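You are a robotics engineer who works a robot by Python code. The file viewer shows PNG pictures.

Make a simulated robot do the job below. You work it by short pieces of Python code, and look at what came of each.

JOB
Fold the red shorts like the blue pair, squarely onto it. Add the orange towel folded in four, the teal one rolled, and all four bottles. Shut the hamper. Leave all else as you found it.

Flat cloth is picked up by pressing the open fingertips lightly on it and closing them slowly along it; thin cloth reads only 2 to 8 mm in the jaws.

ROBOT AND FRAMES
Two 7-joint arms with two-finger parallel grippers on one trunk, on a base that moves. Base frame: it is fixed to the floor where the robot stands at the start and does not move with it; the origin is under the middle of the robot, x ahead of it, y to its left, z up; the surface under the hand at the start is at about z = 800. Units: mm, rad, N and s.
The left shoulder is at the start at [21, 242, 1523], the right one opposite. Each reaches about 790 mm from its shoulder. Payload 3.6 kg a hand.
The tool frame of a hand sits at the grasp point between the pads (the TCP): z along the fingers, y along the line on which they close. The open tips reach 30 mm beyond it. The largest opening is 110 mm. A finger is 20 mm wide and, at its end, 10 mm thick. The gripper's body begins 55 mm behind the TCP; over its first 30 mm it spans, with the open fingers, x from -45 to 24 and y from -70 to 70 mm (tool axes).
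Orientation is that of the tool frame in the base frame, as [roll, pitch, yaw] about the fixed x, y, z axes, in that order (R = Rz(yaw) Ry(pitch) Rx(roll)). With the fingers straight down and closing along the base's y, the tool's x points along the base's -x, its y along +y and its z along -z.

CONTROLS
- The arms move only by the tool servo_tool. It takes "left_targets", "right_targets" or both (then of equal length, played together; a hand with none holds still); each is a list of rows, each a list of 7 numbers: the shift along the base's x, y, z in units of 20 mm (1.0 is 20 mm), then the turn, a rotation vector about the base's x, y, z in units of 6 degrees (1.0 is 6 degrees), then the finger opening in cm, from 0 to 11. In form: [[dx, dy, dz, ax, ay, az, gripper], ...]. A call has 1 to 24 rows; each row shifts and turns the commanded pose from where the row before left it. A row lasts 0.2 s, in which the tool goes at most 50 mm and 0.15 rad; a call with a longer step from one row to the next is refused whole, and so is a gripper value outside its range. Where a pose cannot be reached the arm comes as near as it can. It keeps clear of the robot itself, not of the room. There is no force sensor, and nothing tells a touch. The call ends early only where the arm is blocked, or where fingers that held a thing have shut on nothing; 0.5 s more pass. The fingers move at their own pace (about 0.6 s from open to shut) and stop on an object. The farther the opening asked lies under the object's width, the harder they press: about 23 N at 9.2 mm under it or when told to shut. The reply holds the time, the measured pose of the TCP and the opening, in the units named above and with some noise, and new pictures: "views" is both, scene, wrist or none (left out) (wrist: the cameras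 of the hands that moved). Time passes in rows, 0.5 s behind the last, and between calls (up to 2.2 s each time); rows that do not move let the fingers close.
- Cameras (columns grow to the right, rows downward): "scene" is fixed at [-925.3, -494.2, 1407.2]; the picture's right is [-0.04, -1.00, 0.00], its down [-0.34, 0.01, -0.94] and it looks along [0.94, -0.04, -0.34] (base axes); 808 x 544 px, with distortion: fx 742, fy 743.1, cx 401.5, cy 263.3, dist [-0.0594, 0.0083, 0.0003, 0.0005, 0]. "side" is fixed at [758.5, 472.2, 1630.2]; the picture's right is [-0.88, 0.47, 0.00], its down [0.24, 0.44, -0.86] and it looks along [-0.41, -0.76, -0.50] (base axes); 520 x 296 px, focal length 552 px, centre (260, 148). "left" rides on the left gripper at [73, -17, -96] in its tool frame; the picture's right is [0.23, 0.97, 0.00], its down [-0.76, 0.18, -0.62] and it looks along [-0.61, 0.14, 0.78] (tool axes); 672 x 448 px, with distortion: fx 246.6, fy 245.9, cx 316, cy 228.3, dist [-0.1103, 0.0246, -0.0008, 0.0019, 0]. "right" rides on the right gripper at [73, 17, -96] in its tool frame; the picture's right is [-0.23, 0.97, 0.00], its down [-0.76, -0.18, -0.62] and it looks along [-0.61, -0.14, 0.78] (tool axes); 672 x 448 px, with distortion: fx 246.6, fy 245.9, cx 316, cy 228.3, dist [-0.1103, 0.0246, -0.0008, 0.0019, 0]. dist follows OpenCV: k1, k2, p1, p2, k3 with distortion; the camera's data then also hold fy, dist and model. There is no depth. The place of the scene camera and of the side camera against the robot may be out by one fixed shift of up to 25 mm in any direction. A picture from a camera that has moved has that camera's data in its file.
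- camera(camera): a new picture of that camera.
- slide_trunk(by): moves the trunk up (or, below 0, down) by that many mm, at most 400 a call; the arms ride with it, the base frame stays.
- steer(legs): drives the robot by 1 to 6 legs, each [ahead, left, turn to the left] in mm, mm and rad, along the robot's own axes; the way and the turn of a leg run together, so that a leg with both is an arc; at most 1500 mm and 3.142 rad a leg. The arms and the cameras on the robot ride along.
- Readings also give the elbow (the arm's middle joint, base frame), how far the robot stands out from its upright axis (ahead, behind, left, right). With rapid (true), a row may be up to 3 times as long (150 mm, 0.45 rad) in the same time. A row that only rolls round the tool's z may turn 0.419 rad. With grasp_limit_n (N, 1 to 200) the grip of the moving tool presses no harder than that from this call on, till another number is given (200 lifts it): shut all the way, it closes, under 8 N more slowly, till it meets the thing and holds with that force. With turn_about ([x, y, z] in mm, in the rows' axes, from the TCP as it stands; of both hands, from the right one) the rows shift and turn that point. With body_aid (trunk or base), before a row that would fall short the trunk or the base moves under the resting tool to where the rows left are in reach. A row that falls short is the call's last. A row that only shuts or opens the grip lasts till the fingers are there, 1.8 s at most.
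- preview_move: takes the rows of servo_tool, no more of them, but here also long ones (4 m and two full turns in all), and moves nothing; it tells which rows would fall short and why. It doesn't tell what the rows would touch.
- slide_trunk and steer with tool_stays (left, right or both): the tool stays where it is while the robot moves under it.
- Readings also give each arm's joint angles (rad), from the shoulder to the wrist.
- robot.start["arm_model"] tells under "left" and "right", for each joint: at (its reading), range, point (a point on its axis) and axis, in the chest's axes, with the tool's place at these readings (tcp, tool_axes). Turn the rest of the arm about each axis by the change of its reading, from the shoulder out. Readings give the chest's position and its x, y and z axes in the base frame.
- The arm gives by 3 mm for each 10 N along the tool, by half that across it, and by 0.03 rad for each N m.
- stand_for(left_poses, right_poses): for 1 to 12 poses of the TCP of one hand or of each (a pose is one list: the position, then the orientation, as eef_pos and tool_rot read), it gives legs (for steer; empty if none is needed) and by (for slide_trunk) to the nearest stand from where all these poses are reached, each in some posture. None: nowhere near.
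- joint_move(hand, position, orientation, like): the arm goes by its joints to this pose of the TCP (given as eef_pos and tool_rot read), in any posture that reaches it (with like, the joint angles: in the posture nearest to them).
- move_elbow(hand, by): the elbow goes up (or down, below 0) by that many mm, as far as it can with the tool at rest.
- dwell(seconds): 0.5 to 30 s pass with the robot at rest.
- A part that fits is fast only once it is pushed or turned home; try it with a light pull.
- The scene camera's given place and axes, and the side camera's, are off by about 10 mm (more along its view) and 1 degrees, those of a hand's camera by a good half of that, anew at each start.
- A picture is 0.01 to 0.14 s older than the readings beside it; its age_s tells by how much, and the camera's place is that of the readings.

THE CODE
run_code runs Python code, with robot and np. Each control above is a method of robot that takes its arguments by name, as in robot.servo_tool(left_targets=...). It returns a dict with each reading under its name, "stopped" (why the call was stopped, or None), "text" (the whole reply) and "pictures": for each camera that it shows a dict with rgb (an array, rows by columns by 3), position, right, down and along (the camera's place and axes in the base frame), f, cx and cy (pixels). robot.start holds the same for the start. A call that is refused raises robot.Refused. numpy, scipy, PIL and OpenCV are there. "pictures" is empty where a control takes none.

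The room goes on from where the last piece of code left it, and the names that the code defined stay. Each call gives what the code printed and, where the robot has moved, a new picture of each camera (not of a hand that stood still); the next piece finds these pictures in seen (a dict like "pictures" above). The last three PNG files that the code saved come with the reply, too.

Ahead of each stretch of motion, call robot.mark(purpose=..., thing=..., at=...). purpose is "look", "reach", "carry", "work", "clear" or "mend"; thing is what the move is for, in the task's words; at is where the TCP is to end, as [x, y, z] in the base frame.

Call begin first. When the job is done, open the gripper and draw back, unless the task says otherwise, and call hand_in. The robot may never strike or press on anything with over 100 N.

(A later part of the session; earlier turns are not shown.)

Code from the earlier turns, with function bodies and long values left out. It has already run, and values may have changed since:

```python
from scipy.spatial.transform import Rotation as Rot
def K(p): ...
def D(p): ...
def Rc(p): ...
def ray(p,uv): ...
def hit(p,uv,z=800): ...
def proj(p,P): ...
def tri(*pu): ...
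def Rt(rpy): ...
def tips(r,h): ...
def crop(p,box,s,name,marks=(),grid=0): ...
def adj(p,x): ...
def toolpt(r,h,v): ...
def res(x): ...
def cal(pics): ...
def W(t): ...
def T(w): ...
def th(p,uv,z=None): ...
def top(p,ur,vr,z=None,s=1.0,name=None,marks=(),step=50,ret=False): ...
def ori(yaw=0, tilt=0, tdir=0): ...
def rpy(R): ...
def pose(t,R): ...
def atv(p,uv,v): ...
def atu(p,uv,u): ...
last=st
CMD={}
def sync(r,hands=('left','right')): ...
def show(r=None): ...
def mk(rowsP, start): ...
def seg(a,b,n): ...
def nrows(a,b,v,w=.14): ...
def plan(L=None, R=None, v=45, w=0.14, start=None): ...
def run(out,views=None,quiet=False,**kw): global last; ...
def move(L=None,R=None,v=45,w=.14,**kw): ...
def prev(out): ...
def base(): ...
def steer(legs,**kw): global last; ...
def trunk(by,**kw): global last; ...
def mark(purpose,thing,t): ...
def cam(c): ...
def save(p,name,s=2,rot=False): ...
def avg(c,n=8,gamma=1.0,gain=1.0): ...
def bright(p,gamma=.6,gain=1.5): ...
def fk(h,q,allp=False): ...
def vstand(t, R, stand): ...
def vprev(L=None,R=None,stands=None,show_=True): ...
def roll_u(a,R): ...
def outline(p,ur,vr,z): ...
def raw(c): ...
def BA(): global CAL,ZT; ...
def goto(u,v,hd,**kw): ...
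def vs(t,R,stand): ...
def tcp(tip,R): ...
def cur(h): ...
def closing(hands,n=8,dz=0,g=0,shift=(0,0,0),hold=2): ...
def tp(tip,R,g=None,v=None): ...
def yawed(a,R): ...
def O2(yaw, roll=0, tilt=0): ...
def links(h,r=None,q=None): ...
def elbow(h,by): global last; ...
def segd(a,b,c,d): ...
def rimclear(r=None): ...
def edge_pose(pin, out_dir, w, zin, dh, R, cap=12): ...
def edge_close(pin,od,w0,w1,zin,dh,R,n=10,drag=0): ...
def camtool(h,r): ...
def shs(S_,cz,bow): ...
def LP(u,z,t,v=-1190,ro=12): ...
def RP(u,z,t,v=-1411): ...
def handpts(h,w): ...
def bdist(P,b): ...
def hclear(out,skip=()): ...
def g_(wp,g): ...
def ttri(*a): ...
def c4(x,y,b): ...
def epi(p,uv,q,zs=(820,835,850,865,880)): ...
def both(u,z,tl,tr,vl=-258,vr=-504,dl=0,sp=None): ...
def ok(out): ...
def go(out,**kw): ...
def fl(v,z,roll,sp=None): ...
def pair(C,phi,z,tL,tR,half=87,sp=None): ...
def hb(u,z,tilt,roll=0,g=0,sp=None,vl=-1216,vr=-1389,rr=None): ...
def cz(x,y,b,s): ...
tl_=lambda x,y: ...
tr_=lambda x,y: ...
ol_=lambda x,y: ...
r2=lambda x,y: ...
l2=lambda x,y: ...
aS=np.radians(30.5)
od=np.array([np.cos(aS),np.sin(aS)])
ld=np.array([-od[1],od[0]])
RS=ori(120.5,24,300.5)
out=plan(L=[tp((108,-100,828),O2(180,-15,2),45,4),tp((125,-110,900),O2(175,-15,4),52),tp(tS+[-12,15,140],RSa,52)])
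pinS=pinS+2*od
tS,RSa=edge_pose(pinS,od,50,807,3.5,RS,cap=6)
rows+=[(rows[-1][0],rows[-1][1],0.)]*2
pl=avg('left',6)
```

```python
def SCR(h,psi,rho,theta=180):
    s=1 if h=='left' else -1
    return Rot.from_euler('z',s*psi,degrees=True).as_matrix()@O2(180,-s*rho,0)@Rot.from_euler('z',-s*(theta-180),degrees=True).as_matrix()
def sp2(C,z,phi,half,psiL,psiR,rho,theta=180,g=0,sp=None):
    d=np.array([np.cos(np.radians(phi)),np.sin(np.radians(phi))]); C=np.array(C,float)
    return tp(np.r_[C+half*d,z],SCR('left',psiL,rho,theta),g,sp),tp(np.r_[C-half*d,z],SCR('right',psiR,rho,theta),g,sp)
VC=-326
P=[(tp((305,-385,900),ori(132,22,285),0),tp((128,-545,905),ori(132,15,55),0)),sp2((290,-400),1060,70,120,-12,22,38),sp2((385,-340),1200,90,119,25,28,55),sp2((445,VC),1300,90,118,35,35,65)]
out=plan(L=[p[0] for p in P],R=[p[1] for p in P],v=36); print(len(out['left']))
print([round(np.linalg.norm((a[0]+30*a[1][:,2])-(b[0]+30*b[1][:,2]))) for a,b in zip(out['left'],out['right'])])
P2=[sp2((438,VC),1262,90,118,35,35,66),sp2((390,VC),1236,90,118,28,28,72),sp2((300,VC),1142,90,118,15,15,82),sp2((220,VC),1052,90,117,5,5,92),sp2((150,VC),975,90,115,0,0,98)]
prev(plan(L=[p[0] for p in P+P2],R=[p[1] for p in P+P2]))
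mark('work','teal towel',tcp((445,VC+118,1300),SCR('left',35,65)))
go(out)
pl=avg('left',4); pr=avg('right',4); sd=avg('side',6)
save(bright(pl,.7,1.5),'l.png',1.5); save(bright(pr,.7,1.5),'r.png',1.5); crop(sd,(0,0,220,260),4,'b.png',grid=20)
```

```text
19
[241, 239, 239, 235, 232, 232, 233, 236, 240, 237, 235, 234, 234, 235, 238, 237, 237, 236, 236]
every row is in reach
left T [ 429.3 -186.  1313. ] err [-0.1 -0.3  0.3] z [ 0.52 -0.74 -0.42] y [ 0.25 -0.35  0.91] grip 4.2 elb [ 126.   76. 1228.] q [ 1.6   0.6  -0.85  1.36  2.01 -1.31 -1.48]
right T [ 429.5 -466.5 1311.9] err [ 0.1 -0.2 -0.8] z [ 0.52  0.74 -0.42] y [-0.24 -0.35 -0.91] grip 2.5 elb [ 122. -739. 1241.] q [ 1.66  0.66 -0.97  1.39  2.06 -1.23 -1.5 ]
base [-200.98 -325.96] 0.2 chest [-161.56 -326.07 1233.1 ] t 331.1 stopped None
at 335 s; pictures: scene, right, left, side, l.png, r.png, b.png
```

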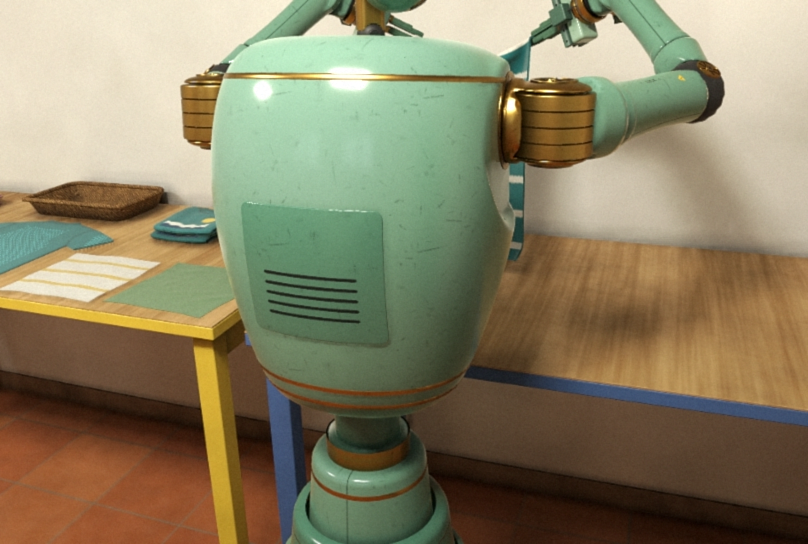

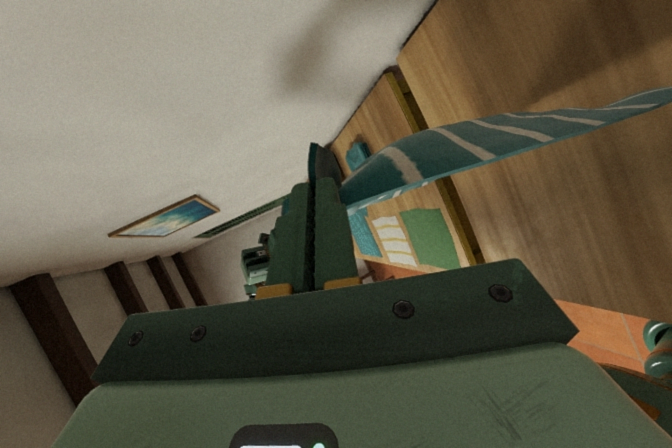

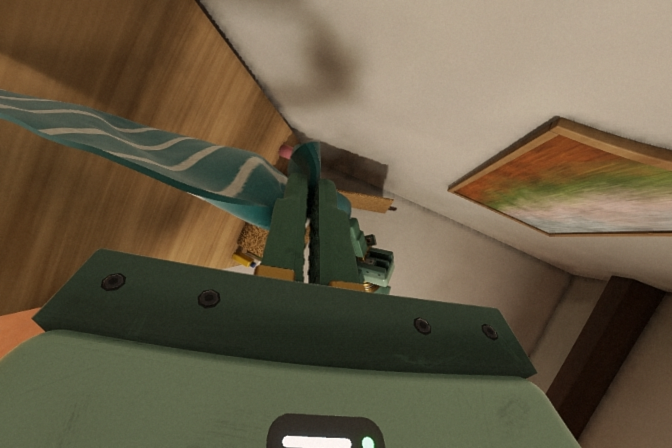

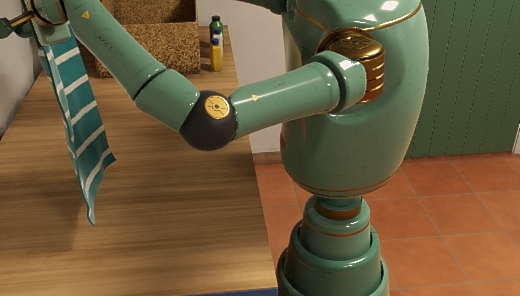

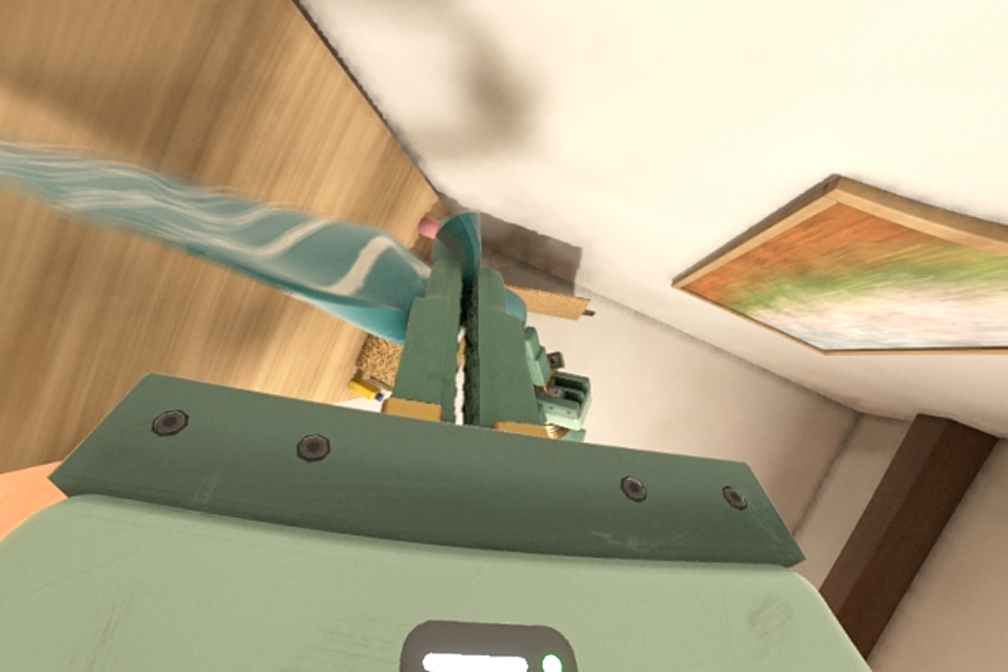

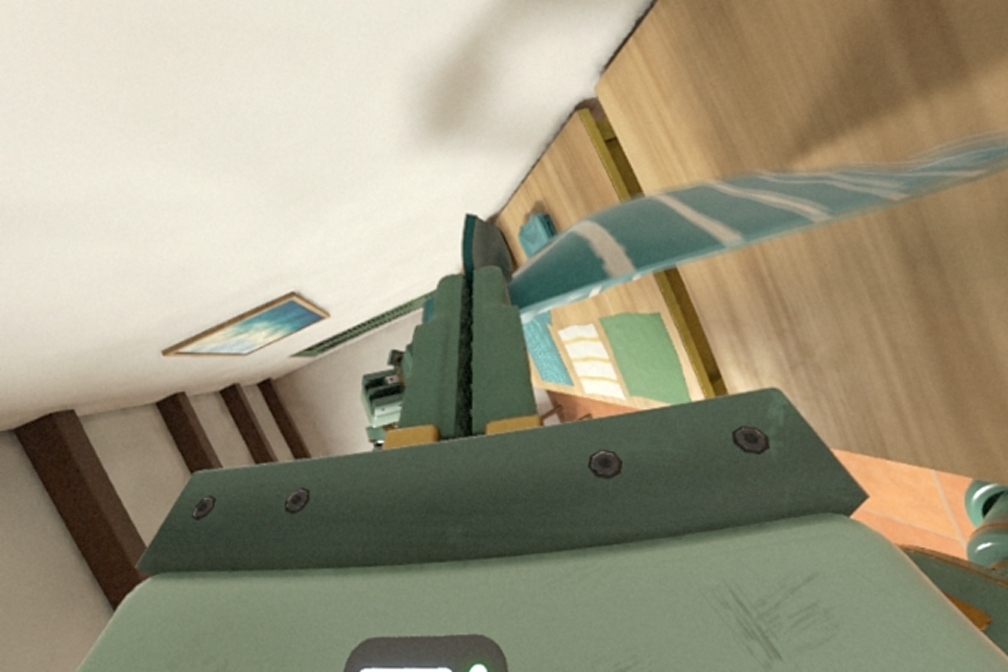

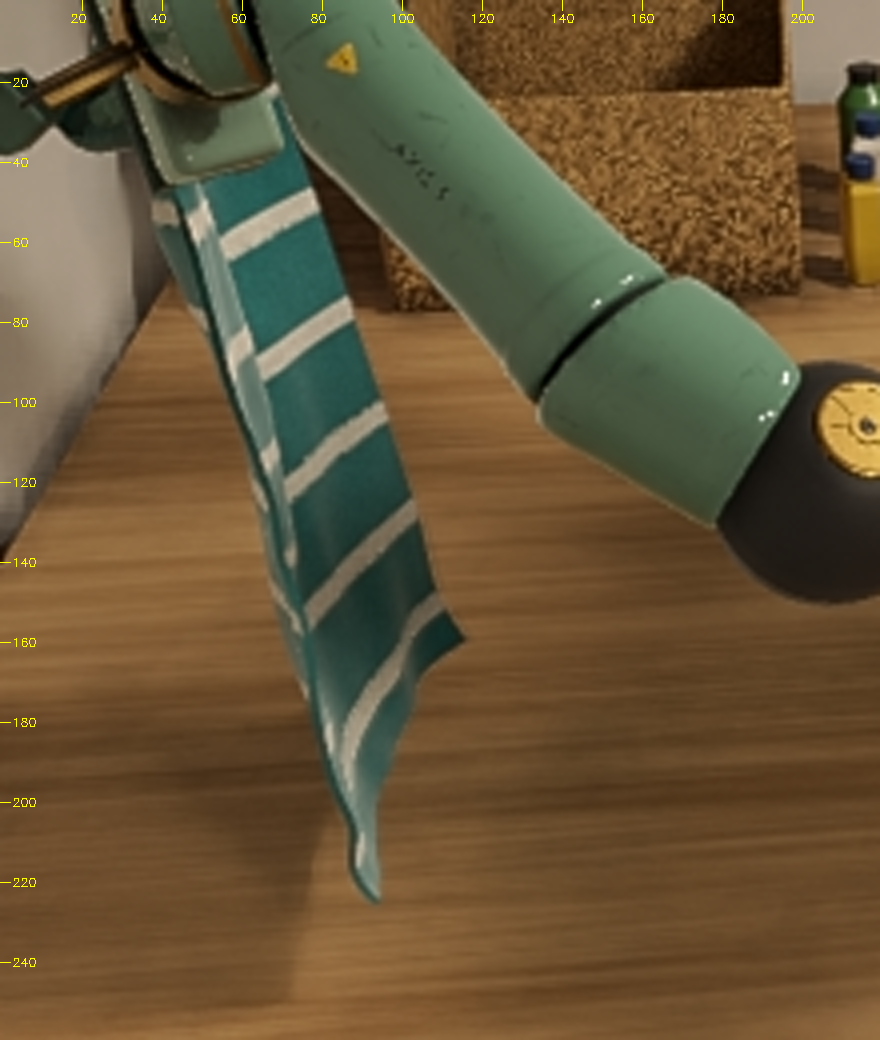

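```python
show()
ps=avg('scene',3); save(bright(ps,0.8,1.0) if False else ps,'s.png',1.5)
pd=avg('side',3); save(pd,'d.png',2)
print(P2)
```

```text
left T [ 429.3 -186.  1313. ] err [-0.1 -0.3  0.3] z [ 0.52 -0.74 -0.42] y [ 0.25 -0.35  0.91] grip 4.2 elb [ 126.   76. 1228.] q [ 1.6   0.6  -0.85  1.36  2.01 -1.31 -1.48]
right T [ 429.5 -466.5 1311.9] err [ 0.1 -0.2 -0.8] z [ 0.52  0.74 -0.42] y [-0.24 -0.35 -0.91] grip 2.5 elb [ 122. -739. 1241.] q [ 1.66  0.66 -0.97  1.39  2.06 -1.23 -1.5 ]
base [-200.98 -325.96] 0.2 chest [-161.56 -326.07 1233.1 ] t 331.1 stopped None
[((array([ 422.28, -185.55, 1274.2 ]), array([[ 0.97,  0.1 ,  0.22],
       [ 0.24, -0.4 , -0.89],
       [ 0.  ,  0.91, -0.41]]), 0), (array([ 422.28, -466.45, 1274.2 ]), array([[ 0.56, -0.34,  0.76],
       [-0.83, -0.23,  0.51],
       [-0.  , -0.91, -0.41]]), 0)), ((array([ 376.61, -182.81, 1245.27]), array([[ 0.99,  0.04,  0.11],
       [ 0.12, -0.31, -0.94],
       [ 0.  ,  0.95, -0.31]]), 0), (array([ 376.61, -469.19, 1245.27]), array([[ 0.65, -0.23,  0.72],
       [-0.76, -0.2 ,  0.62],
       [-0.  , -0.95, -0.31]]), 0)), ((array([ 292.31, -179.3 , 1146.18]), array([[ 0.99, -0.02, -0.11],
       [-0.11, -0.14, -0.98],
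       [ 0.  ,  0.99, -0.14]]), 0), (array([ 292.31, -472.7 , 1146.18]), array([[ 0.81, -0.08,  0.59],
       [-0.59, -0.11,  0.8 ],
       [-0.  , -0.99, -0.14]]), 0)), ((array([ 217.39, -179.13, 1050.95]), array([[ 0.96,  0.01, -0.28],
       [-0.28,  0.03, -0.96],
       [ 0.  ,  1.  ,  0.03]]), 0), (array([ 217.39, -472.87, 1050.95]), array([[ 0.9 ,  0.02,  0.44],
       [-0.44,  0.03,  0.9 ],
       [-0.  , -1.  ,  0.03]]), 0)), ((array([ 150.  , -181.29,  970.82]), array([[ 0.93,  0.05, -0.36],
       [-0.36,  0.13, -0.92],
       [ 0.  ,  0.99,  0.14]]), 0), (array([ 150.  , -470.71,  970.82]), array([[ 0.93,  0.05,  0.36],
       [-0.36,  0.13,  0.92],
       [-0.  , -0.99,  0.14]]), 0))]
at 335 s; pictures: s.png, d.png
```

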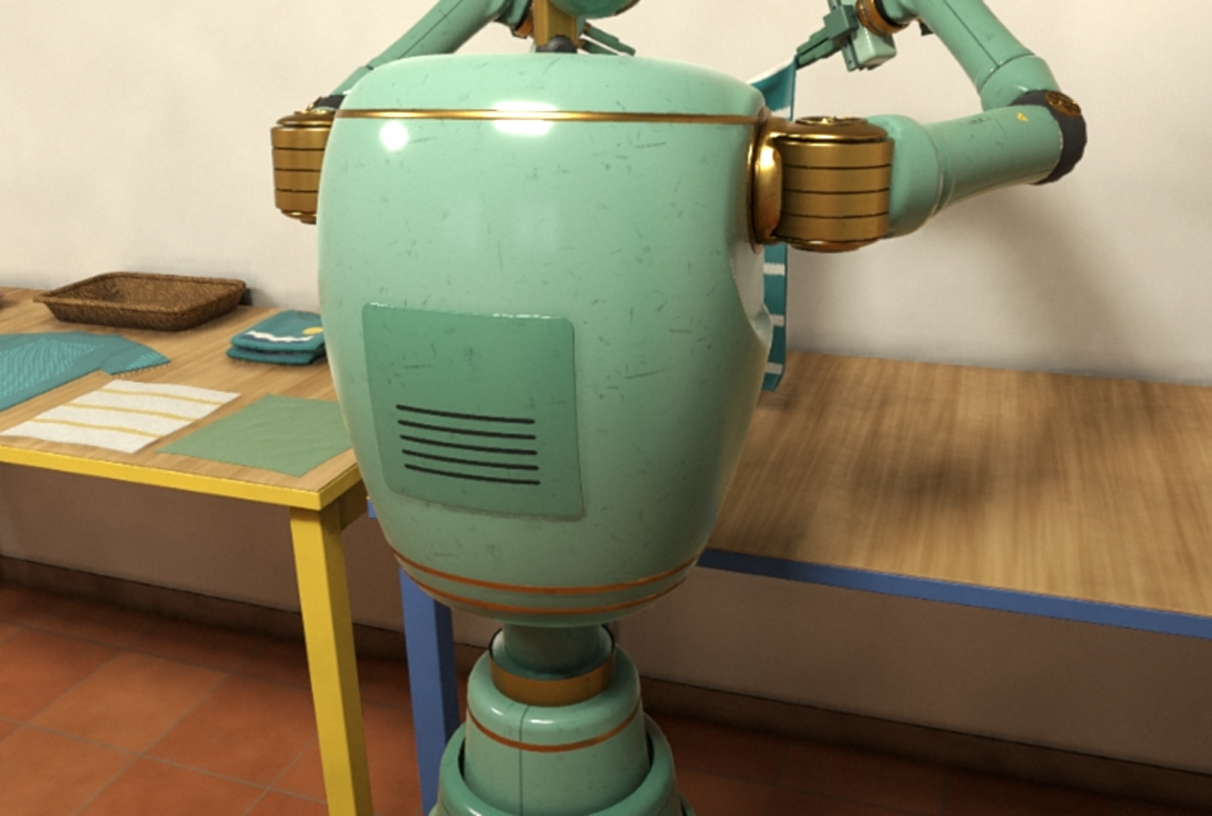

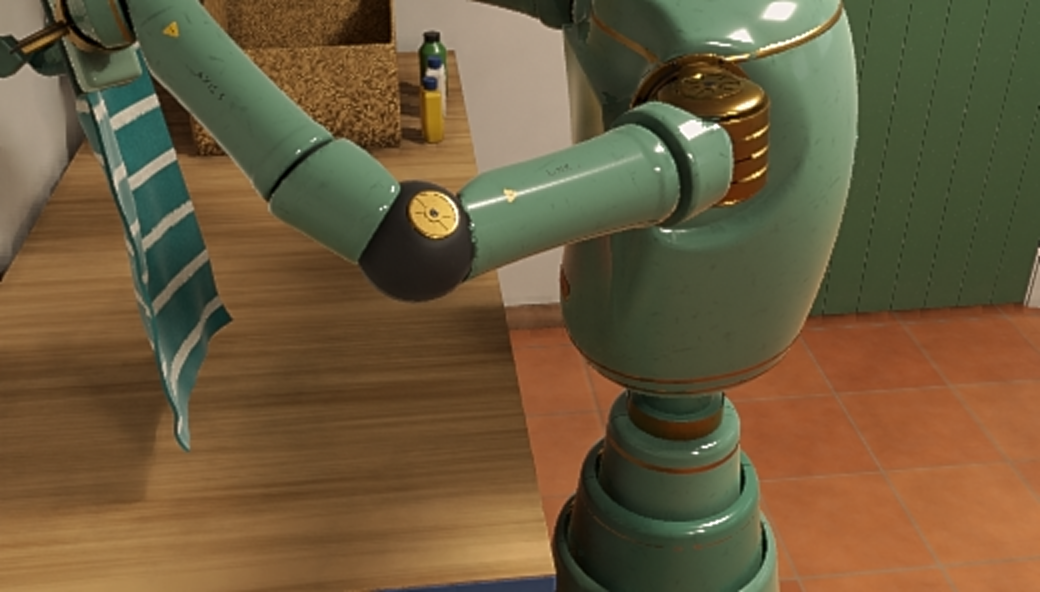

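```python
pl=avg('left',2); pr=avg('right',2)
save(pl,'l.png',1.6); save(pr,'r.png',1.6)
```

```text
at 335 s; pictures: l.png, r.png
```

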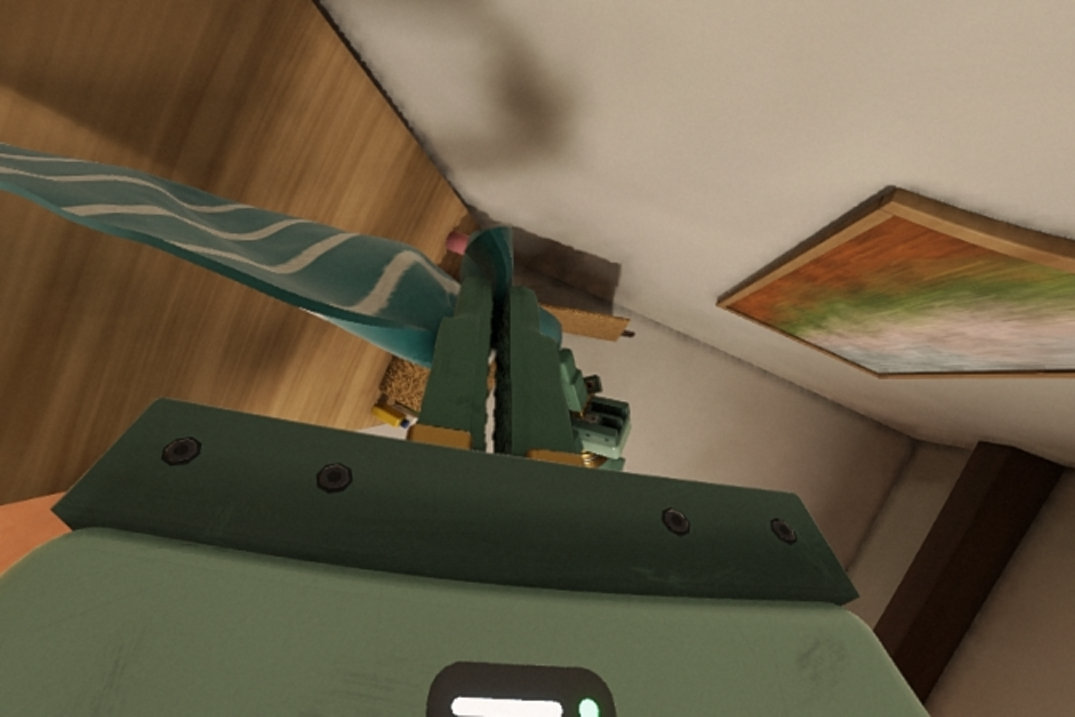

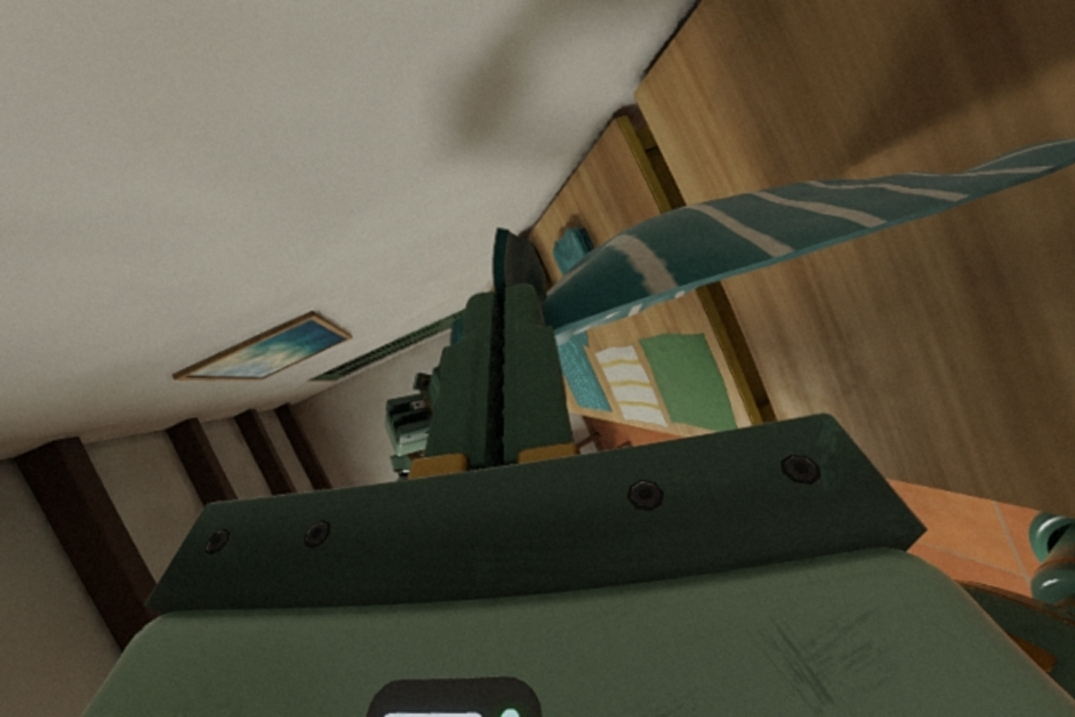

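```python
for h,p in(('left',pl),('right',pr)):
    P0=np.array(last[h+'_eef_pos']) if h+'_eef_pos' in last else None
    P0,R_,g=CMD[h]
    pts=[P0+R_@np.array([x,0,z]) for x in (10,-10) for z in (30,20,10,0,-10)]
    uv=proj(p,np.array(pts)); print(h,np.round(uv,0).tolist())
    crop(bright(p,0.6,1.2),(240,120,400,280),6,h[0]+'c.png',marks=uv[:5])
```

```text
left [[312.0, 172.0], [312.0, 181.0], [312.0, 190.0], [312.0, 202.0], [312.0, 215.0], [305.0, 202.0], [304.0, 212.0], [304.0, 223.0], [303.0, 235.0], [302.0, 249.0]]
right [[310.0, 184.0], [310.0, 193.0], [309.0, 204.0], [309.0, 216.0], [309.0, 230.0], [319.0, 213.0], [319.0, 223.0], [319.0, 234.0], [319.0, 247.0], [320.0, 262.0]]
at 335 s; pictures: lc.png, rc.png
```

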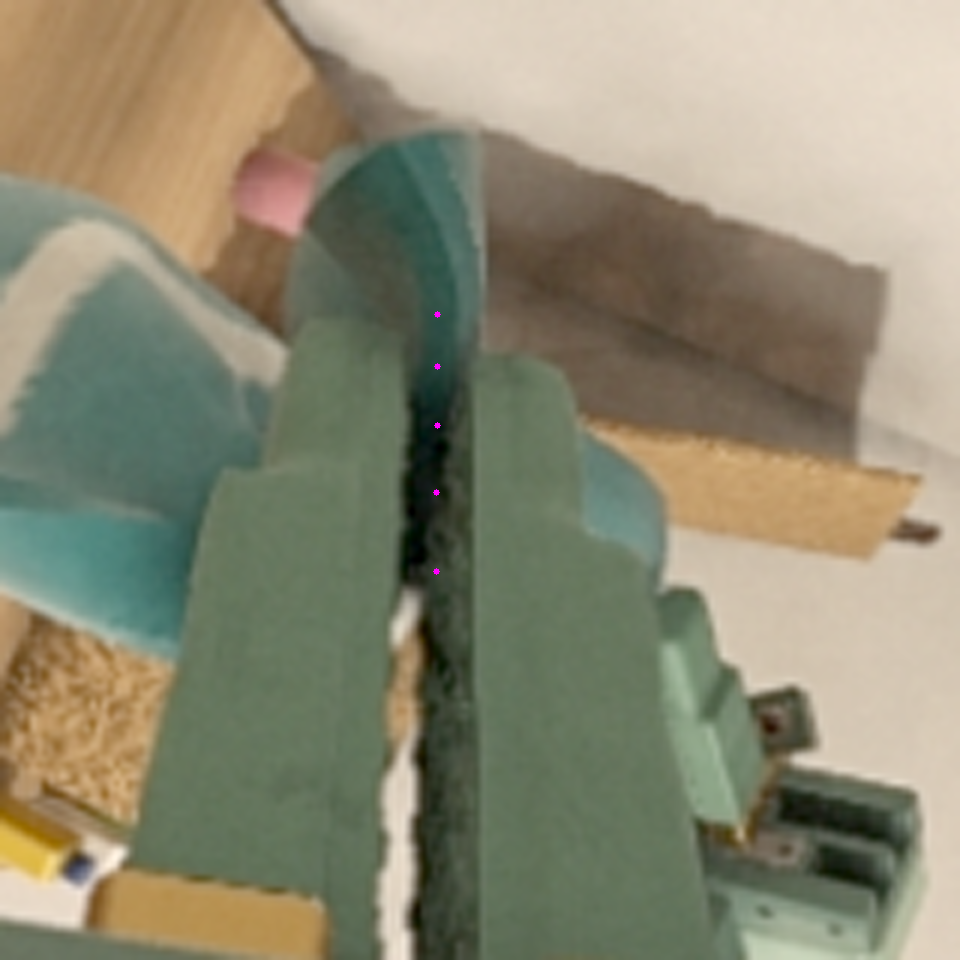

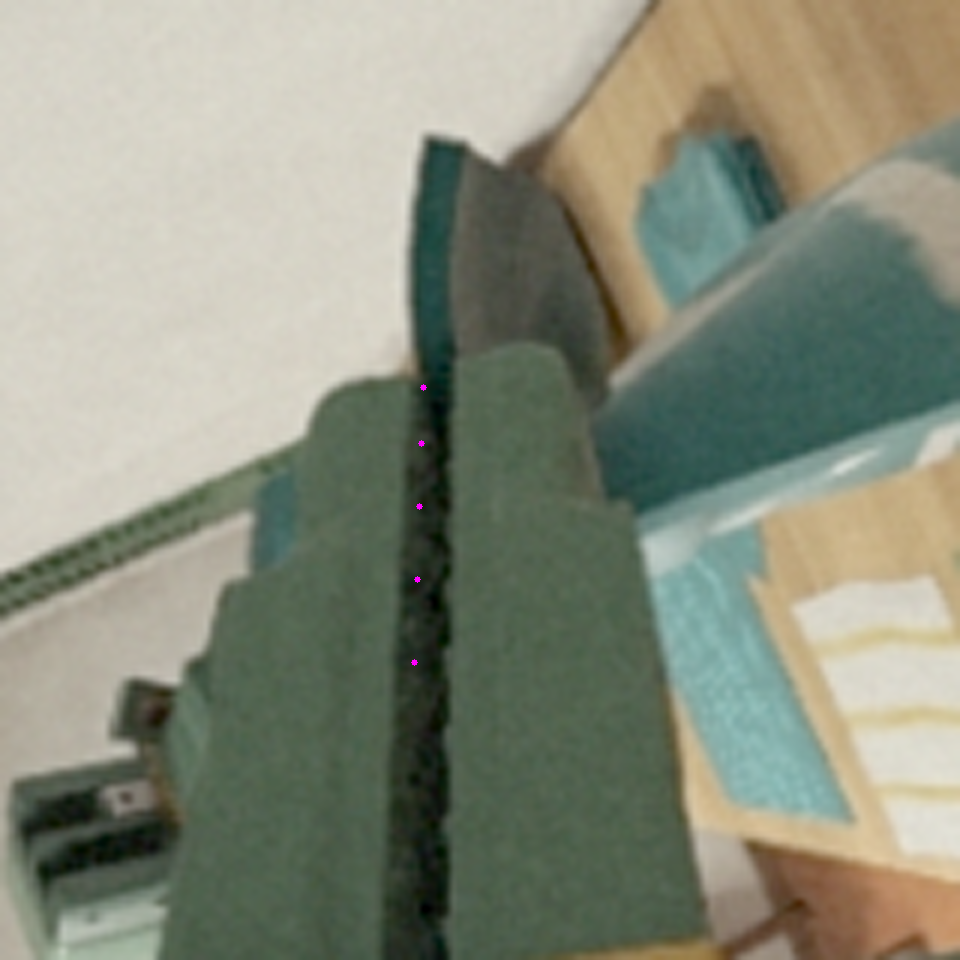

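```python
pd=avg('side',1); ps=avg('scene',1)
crop(pd,(20,20,160,250),4,'d.png',grid=20); crop(ps,(480,20,570,290),4,'s.png',grid=20)
print(ttri((pd,(115.5,160)),(ps,(519,259))))
print(atv(pd,(92.5,225),VC+140), th(pd,(92.5,225),835),th(pd,(115.5,160),835))
```

```text
(array([ 365.8, -442.6,  854.4]), [2.4, 2.4])
[[ 387.05 -186.    842.6 ]] [[ 389.66 -195.91  835.  ]] [[ 370.46 -470.67  835.  ]]
at 335 s; pictures: d.png, s.png
```

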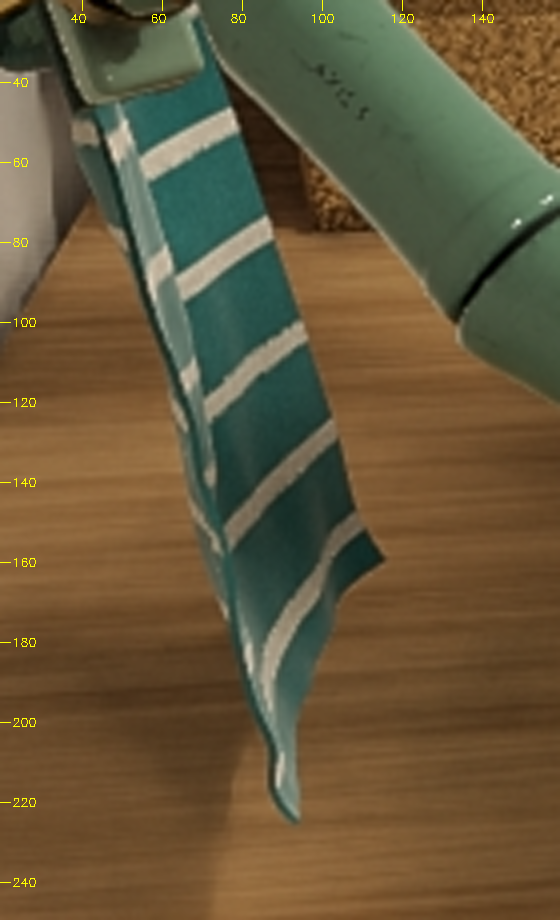

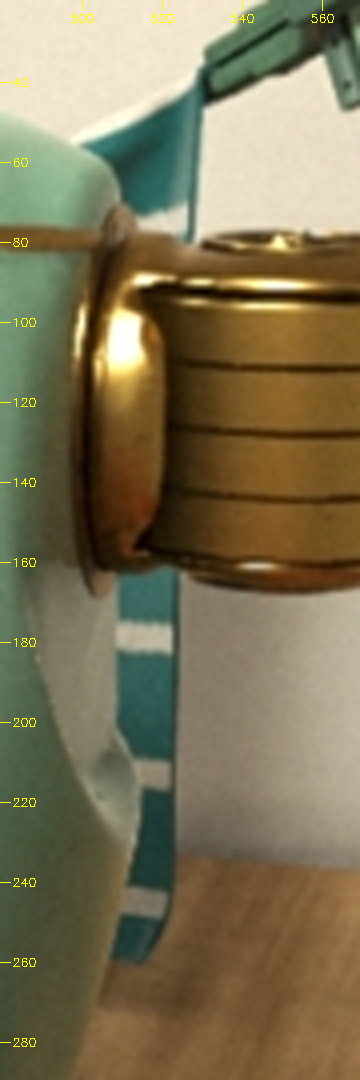

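```python
P2=[sp2((500,VC),1275,90,121,38,38,66,sp=10),
    sp2((488,VC),1256,90,121,38,38,66,sp=12),
    sp2((420,VC),1230,90,121,30,30,72,sp=22),
    sp2((330,VC),1145,90,120,18,18,82,sp=28)]
out=plan(L=[a for a,b in P2],R=[b for a,b in P2]); print(len(out['left'])); r=prev(out)
```

```text
17
every row is in reach
at 335 s; pictures: scene, side
```

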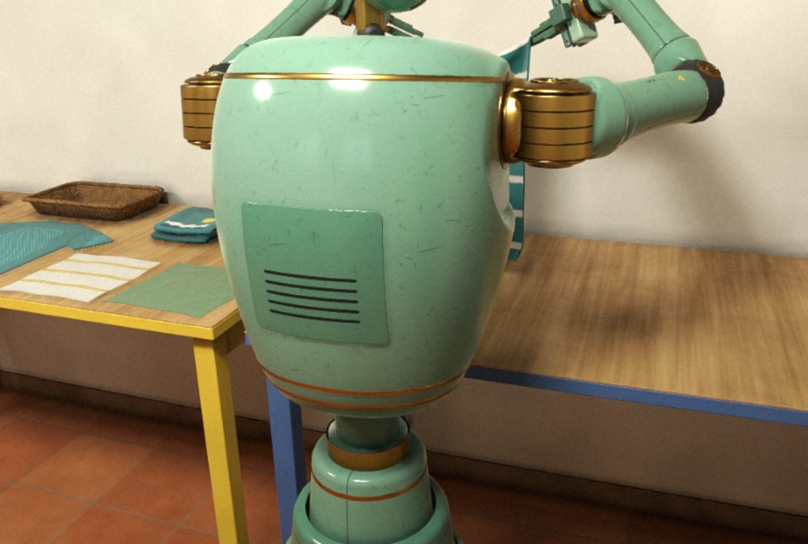

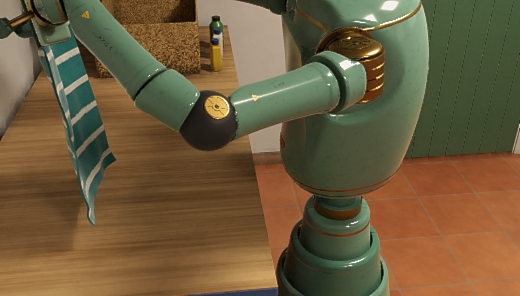

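```python
mark('work','teal towel',(330,VC,1145))
r=go(out)
pd=avg('side',1); crop(pd,(20,20,300,290),3.5,'d.png',grid=20)
```

```text
left T [ 320.8 -178.3 1150.1] err [-0.  -0.6  0.9] z [ 0.3  -0.94 -0.14] y [ 0.05 -0.13  0.99] grip 4.2 elb [  25.  131. 1077.] q [ 0.83  0.8  -0.55  1.8   2.29 -0.99 -2.16]
right T [ 320.3 -473.9 1149.5] err [-0.5  0.4  0.3] z [ 0.31  0.94 -0.14] y [-0.05 -0.13 -0.99] grip 2.5 elb [  25. -798. 1096.] q [ 0.88  0.89 -0.65  1.82  2.35 -0.89 -2.24]
base [-200.98 -325.96] 0.2 chest [-161.   -325.86 1232.4 ] t 338.7 stopped None
at 339 s; pictures: scene, right, left, side, d.png
```

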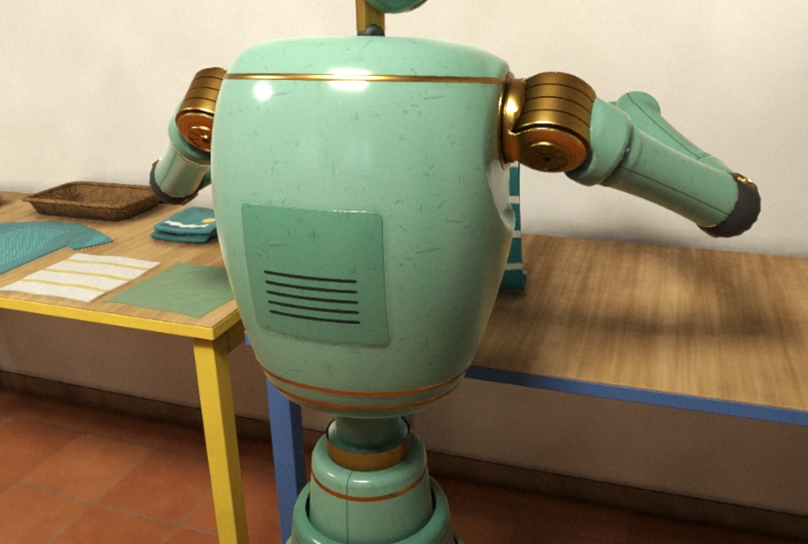

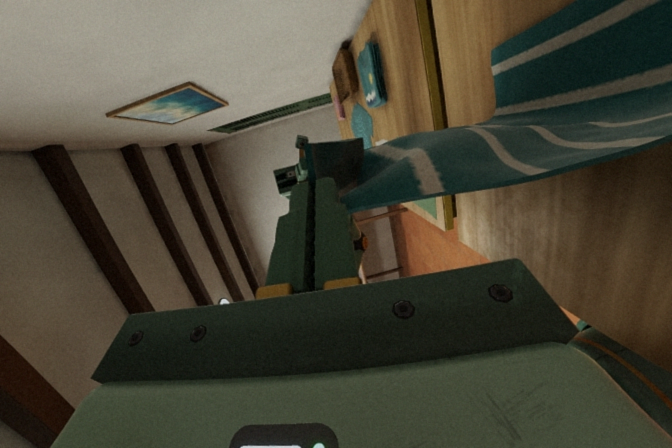

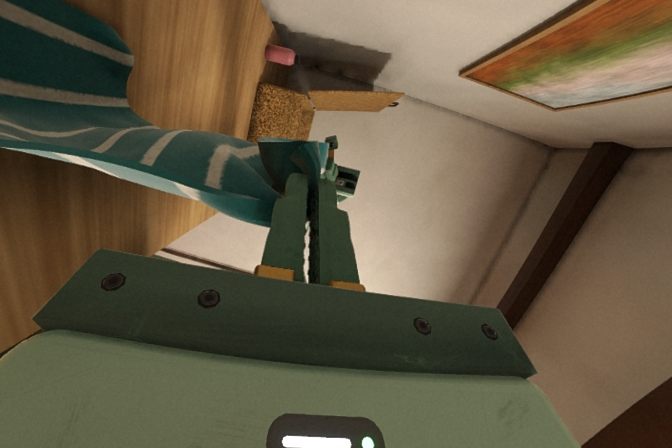

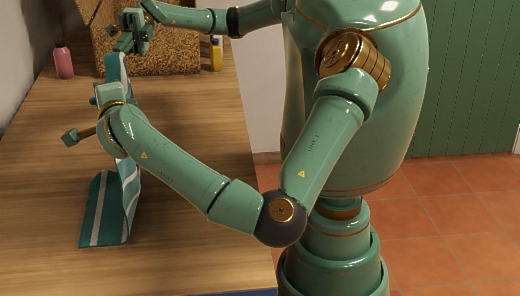

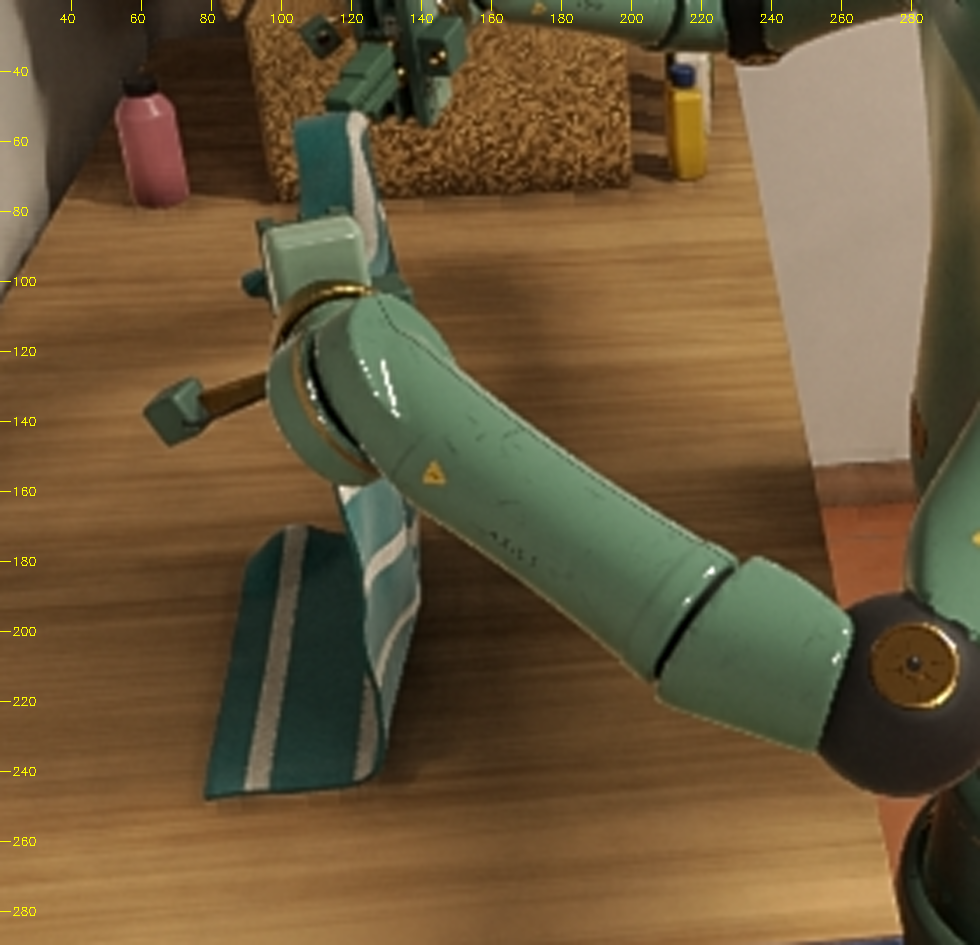

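```python
print(th(pd,(79,247),800),th(pd,(91,180),800),th(pd,(101,170),805),th(pd,(124,243),800))
pl=avg('left',2); pr=avg('right',2)
crop(bright(pl,.6,1.2),(0,0,340,260),3,'l.png',grid=20); crop(bright(pr,.6,1.2),(290,0,672,260),3,'r.png',grid=20)
crop(bright(pd,.7,1.1),(70,155,150,255),9,'d.png',grid=10)
```

```text
[[ 419.63 -165.65  800.  ]] [[ 434.01 -434.24  800.  ]] [[ 412.81 -472.8   805.  ]] [[ 322.17 -168.54  800.  ]]
at 341 s; pictures: l.png, r.png, d.png
```

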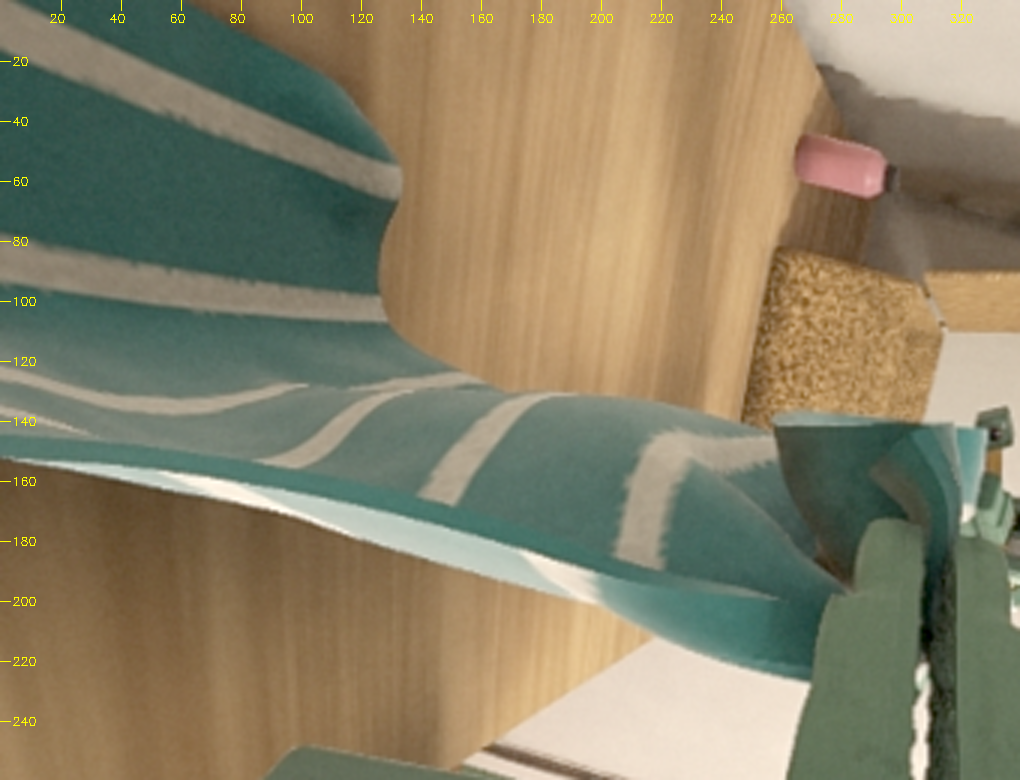

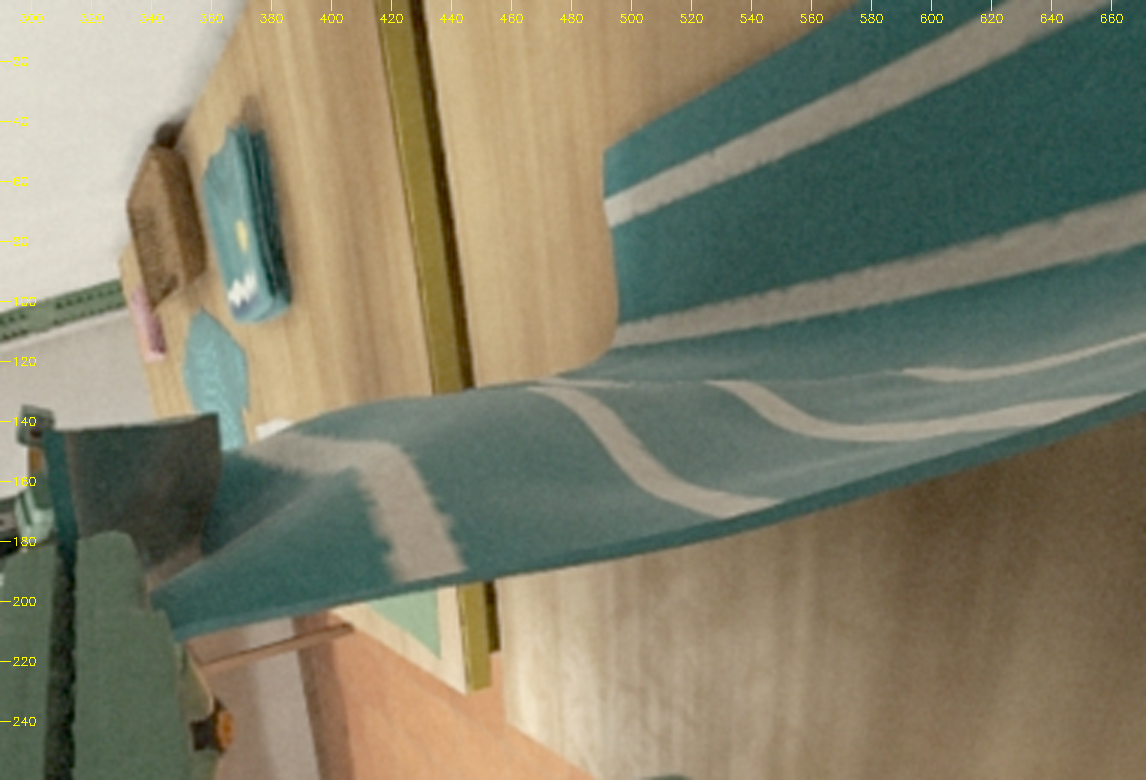

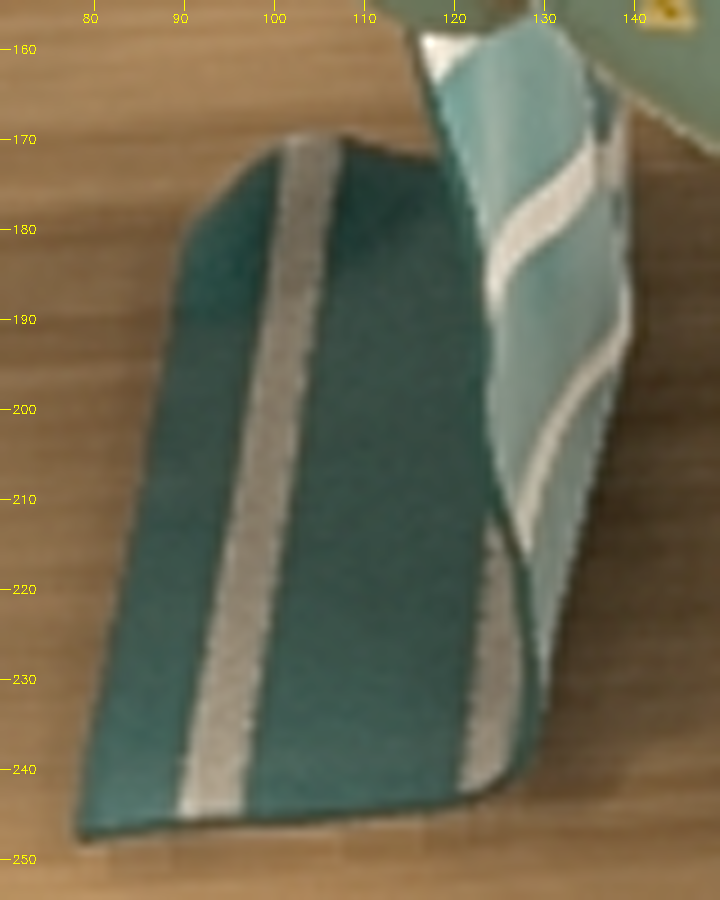

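```python
def tryp(P):
    out=plan(L=[a for a,b in P],R=[b for a,b in P]); n=len(out['left']); k=int(np.ceil(n/24)); idx=sorted(set(list(range(n-1,-1,-k))))
    r=robot.preview_move(**{h+'_targets':mk([o[i] for i in idx],CMD[h]) for h,o in out.items()}); return n,r['text'][:330]
for (u,z,psi,rho) in [(260,1070,0,98),(260,1070,5,95),(220,1040,0,98),(200,1010,0,98),(180,1000,0,100),(150,975,0,102)]:
    P=[sp2((u,VC),z,90,115,psi,psi,rho,180)]+[sp2((u+10*i,VC),z-5*i,90,115,psi,psi,rho,180+60*i) for i in range(1,5)]
    print((u,z,psi,rho),tryp(P))
```

```text
(260, 1070, 0, 98) (35, 'every row is in reach')
(260, 1070, 5, 95) (35, 'every row is in reach')
(220, 1040, 0, 98) (36, 'every row is in reach')
(200, 1010, 0, 98) (37, 'every row is in reach')
(180, 1000, 0, 100) (37, 'every row is in reach')
(150, 975, 0, 102) (38, 'every row is in reach')
at 341 s; pictures: scene, side
```

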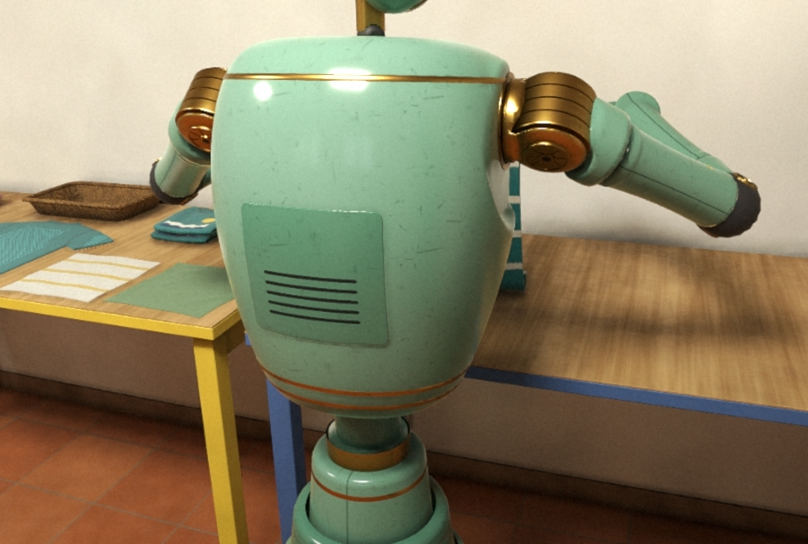

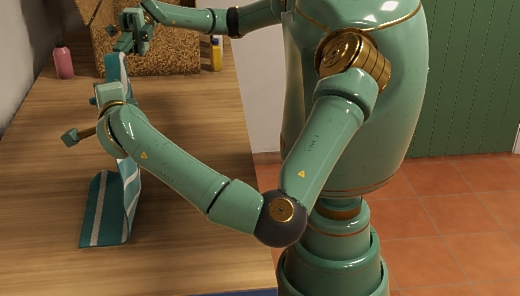

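```python
P=[sp2((255,VC),1075,90,118,0,0,99,180),sp2((258,VC),1065,90,117,0,0,100,270)]
out=plan(L=[a for a,b in P],R=[b for a,b in P],v=35,w=.14)
mark('work','teal towel',(258,VC,1065))
r=go(out)
pl=avg('left',2); pr=avg('right',2); pd=avg('side',1)
crop(bright(pl,.6,1.2),(150,60,500,320),3,'l.png',grid=20); crop(bright(pr,.6,1.2),(150,60,500,320),3,'r.png',grid=20)
crop(pd,(50,40,280,290),3.5,'d.png',grid=20)
```

```text
left T [ 257.8 -180.4 1060.2] err [-0.2 -1.   0.4] z [-0.   -0.98  0.18] y [ 1.   -0.   -0.01] grip 4.2 elb [-22.  69. 986.] q [ 0.47  0.54 -0.3   1.61  2.74 -1.5  -0.95]
right T [ 258.6 -471.9 1059.6] err [ 0.6  0.6 -0.2] z [-0.    0.99  0.17] y [-1. -0.  0.] grip 2.5 elb [ -21. -719.  984.] q [ 0.45  0.54 -0.27  1.62  2.73 -1.51 -0.93]
base [-200.98 -325.96] 0.2 chest [-161.04 -325.76 1232.2 ] t 344.9 stopped None
at 345 s; pictures: scene, right, left, side, l.png, r.png, d.png
```

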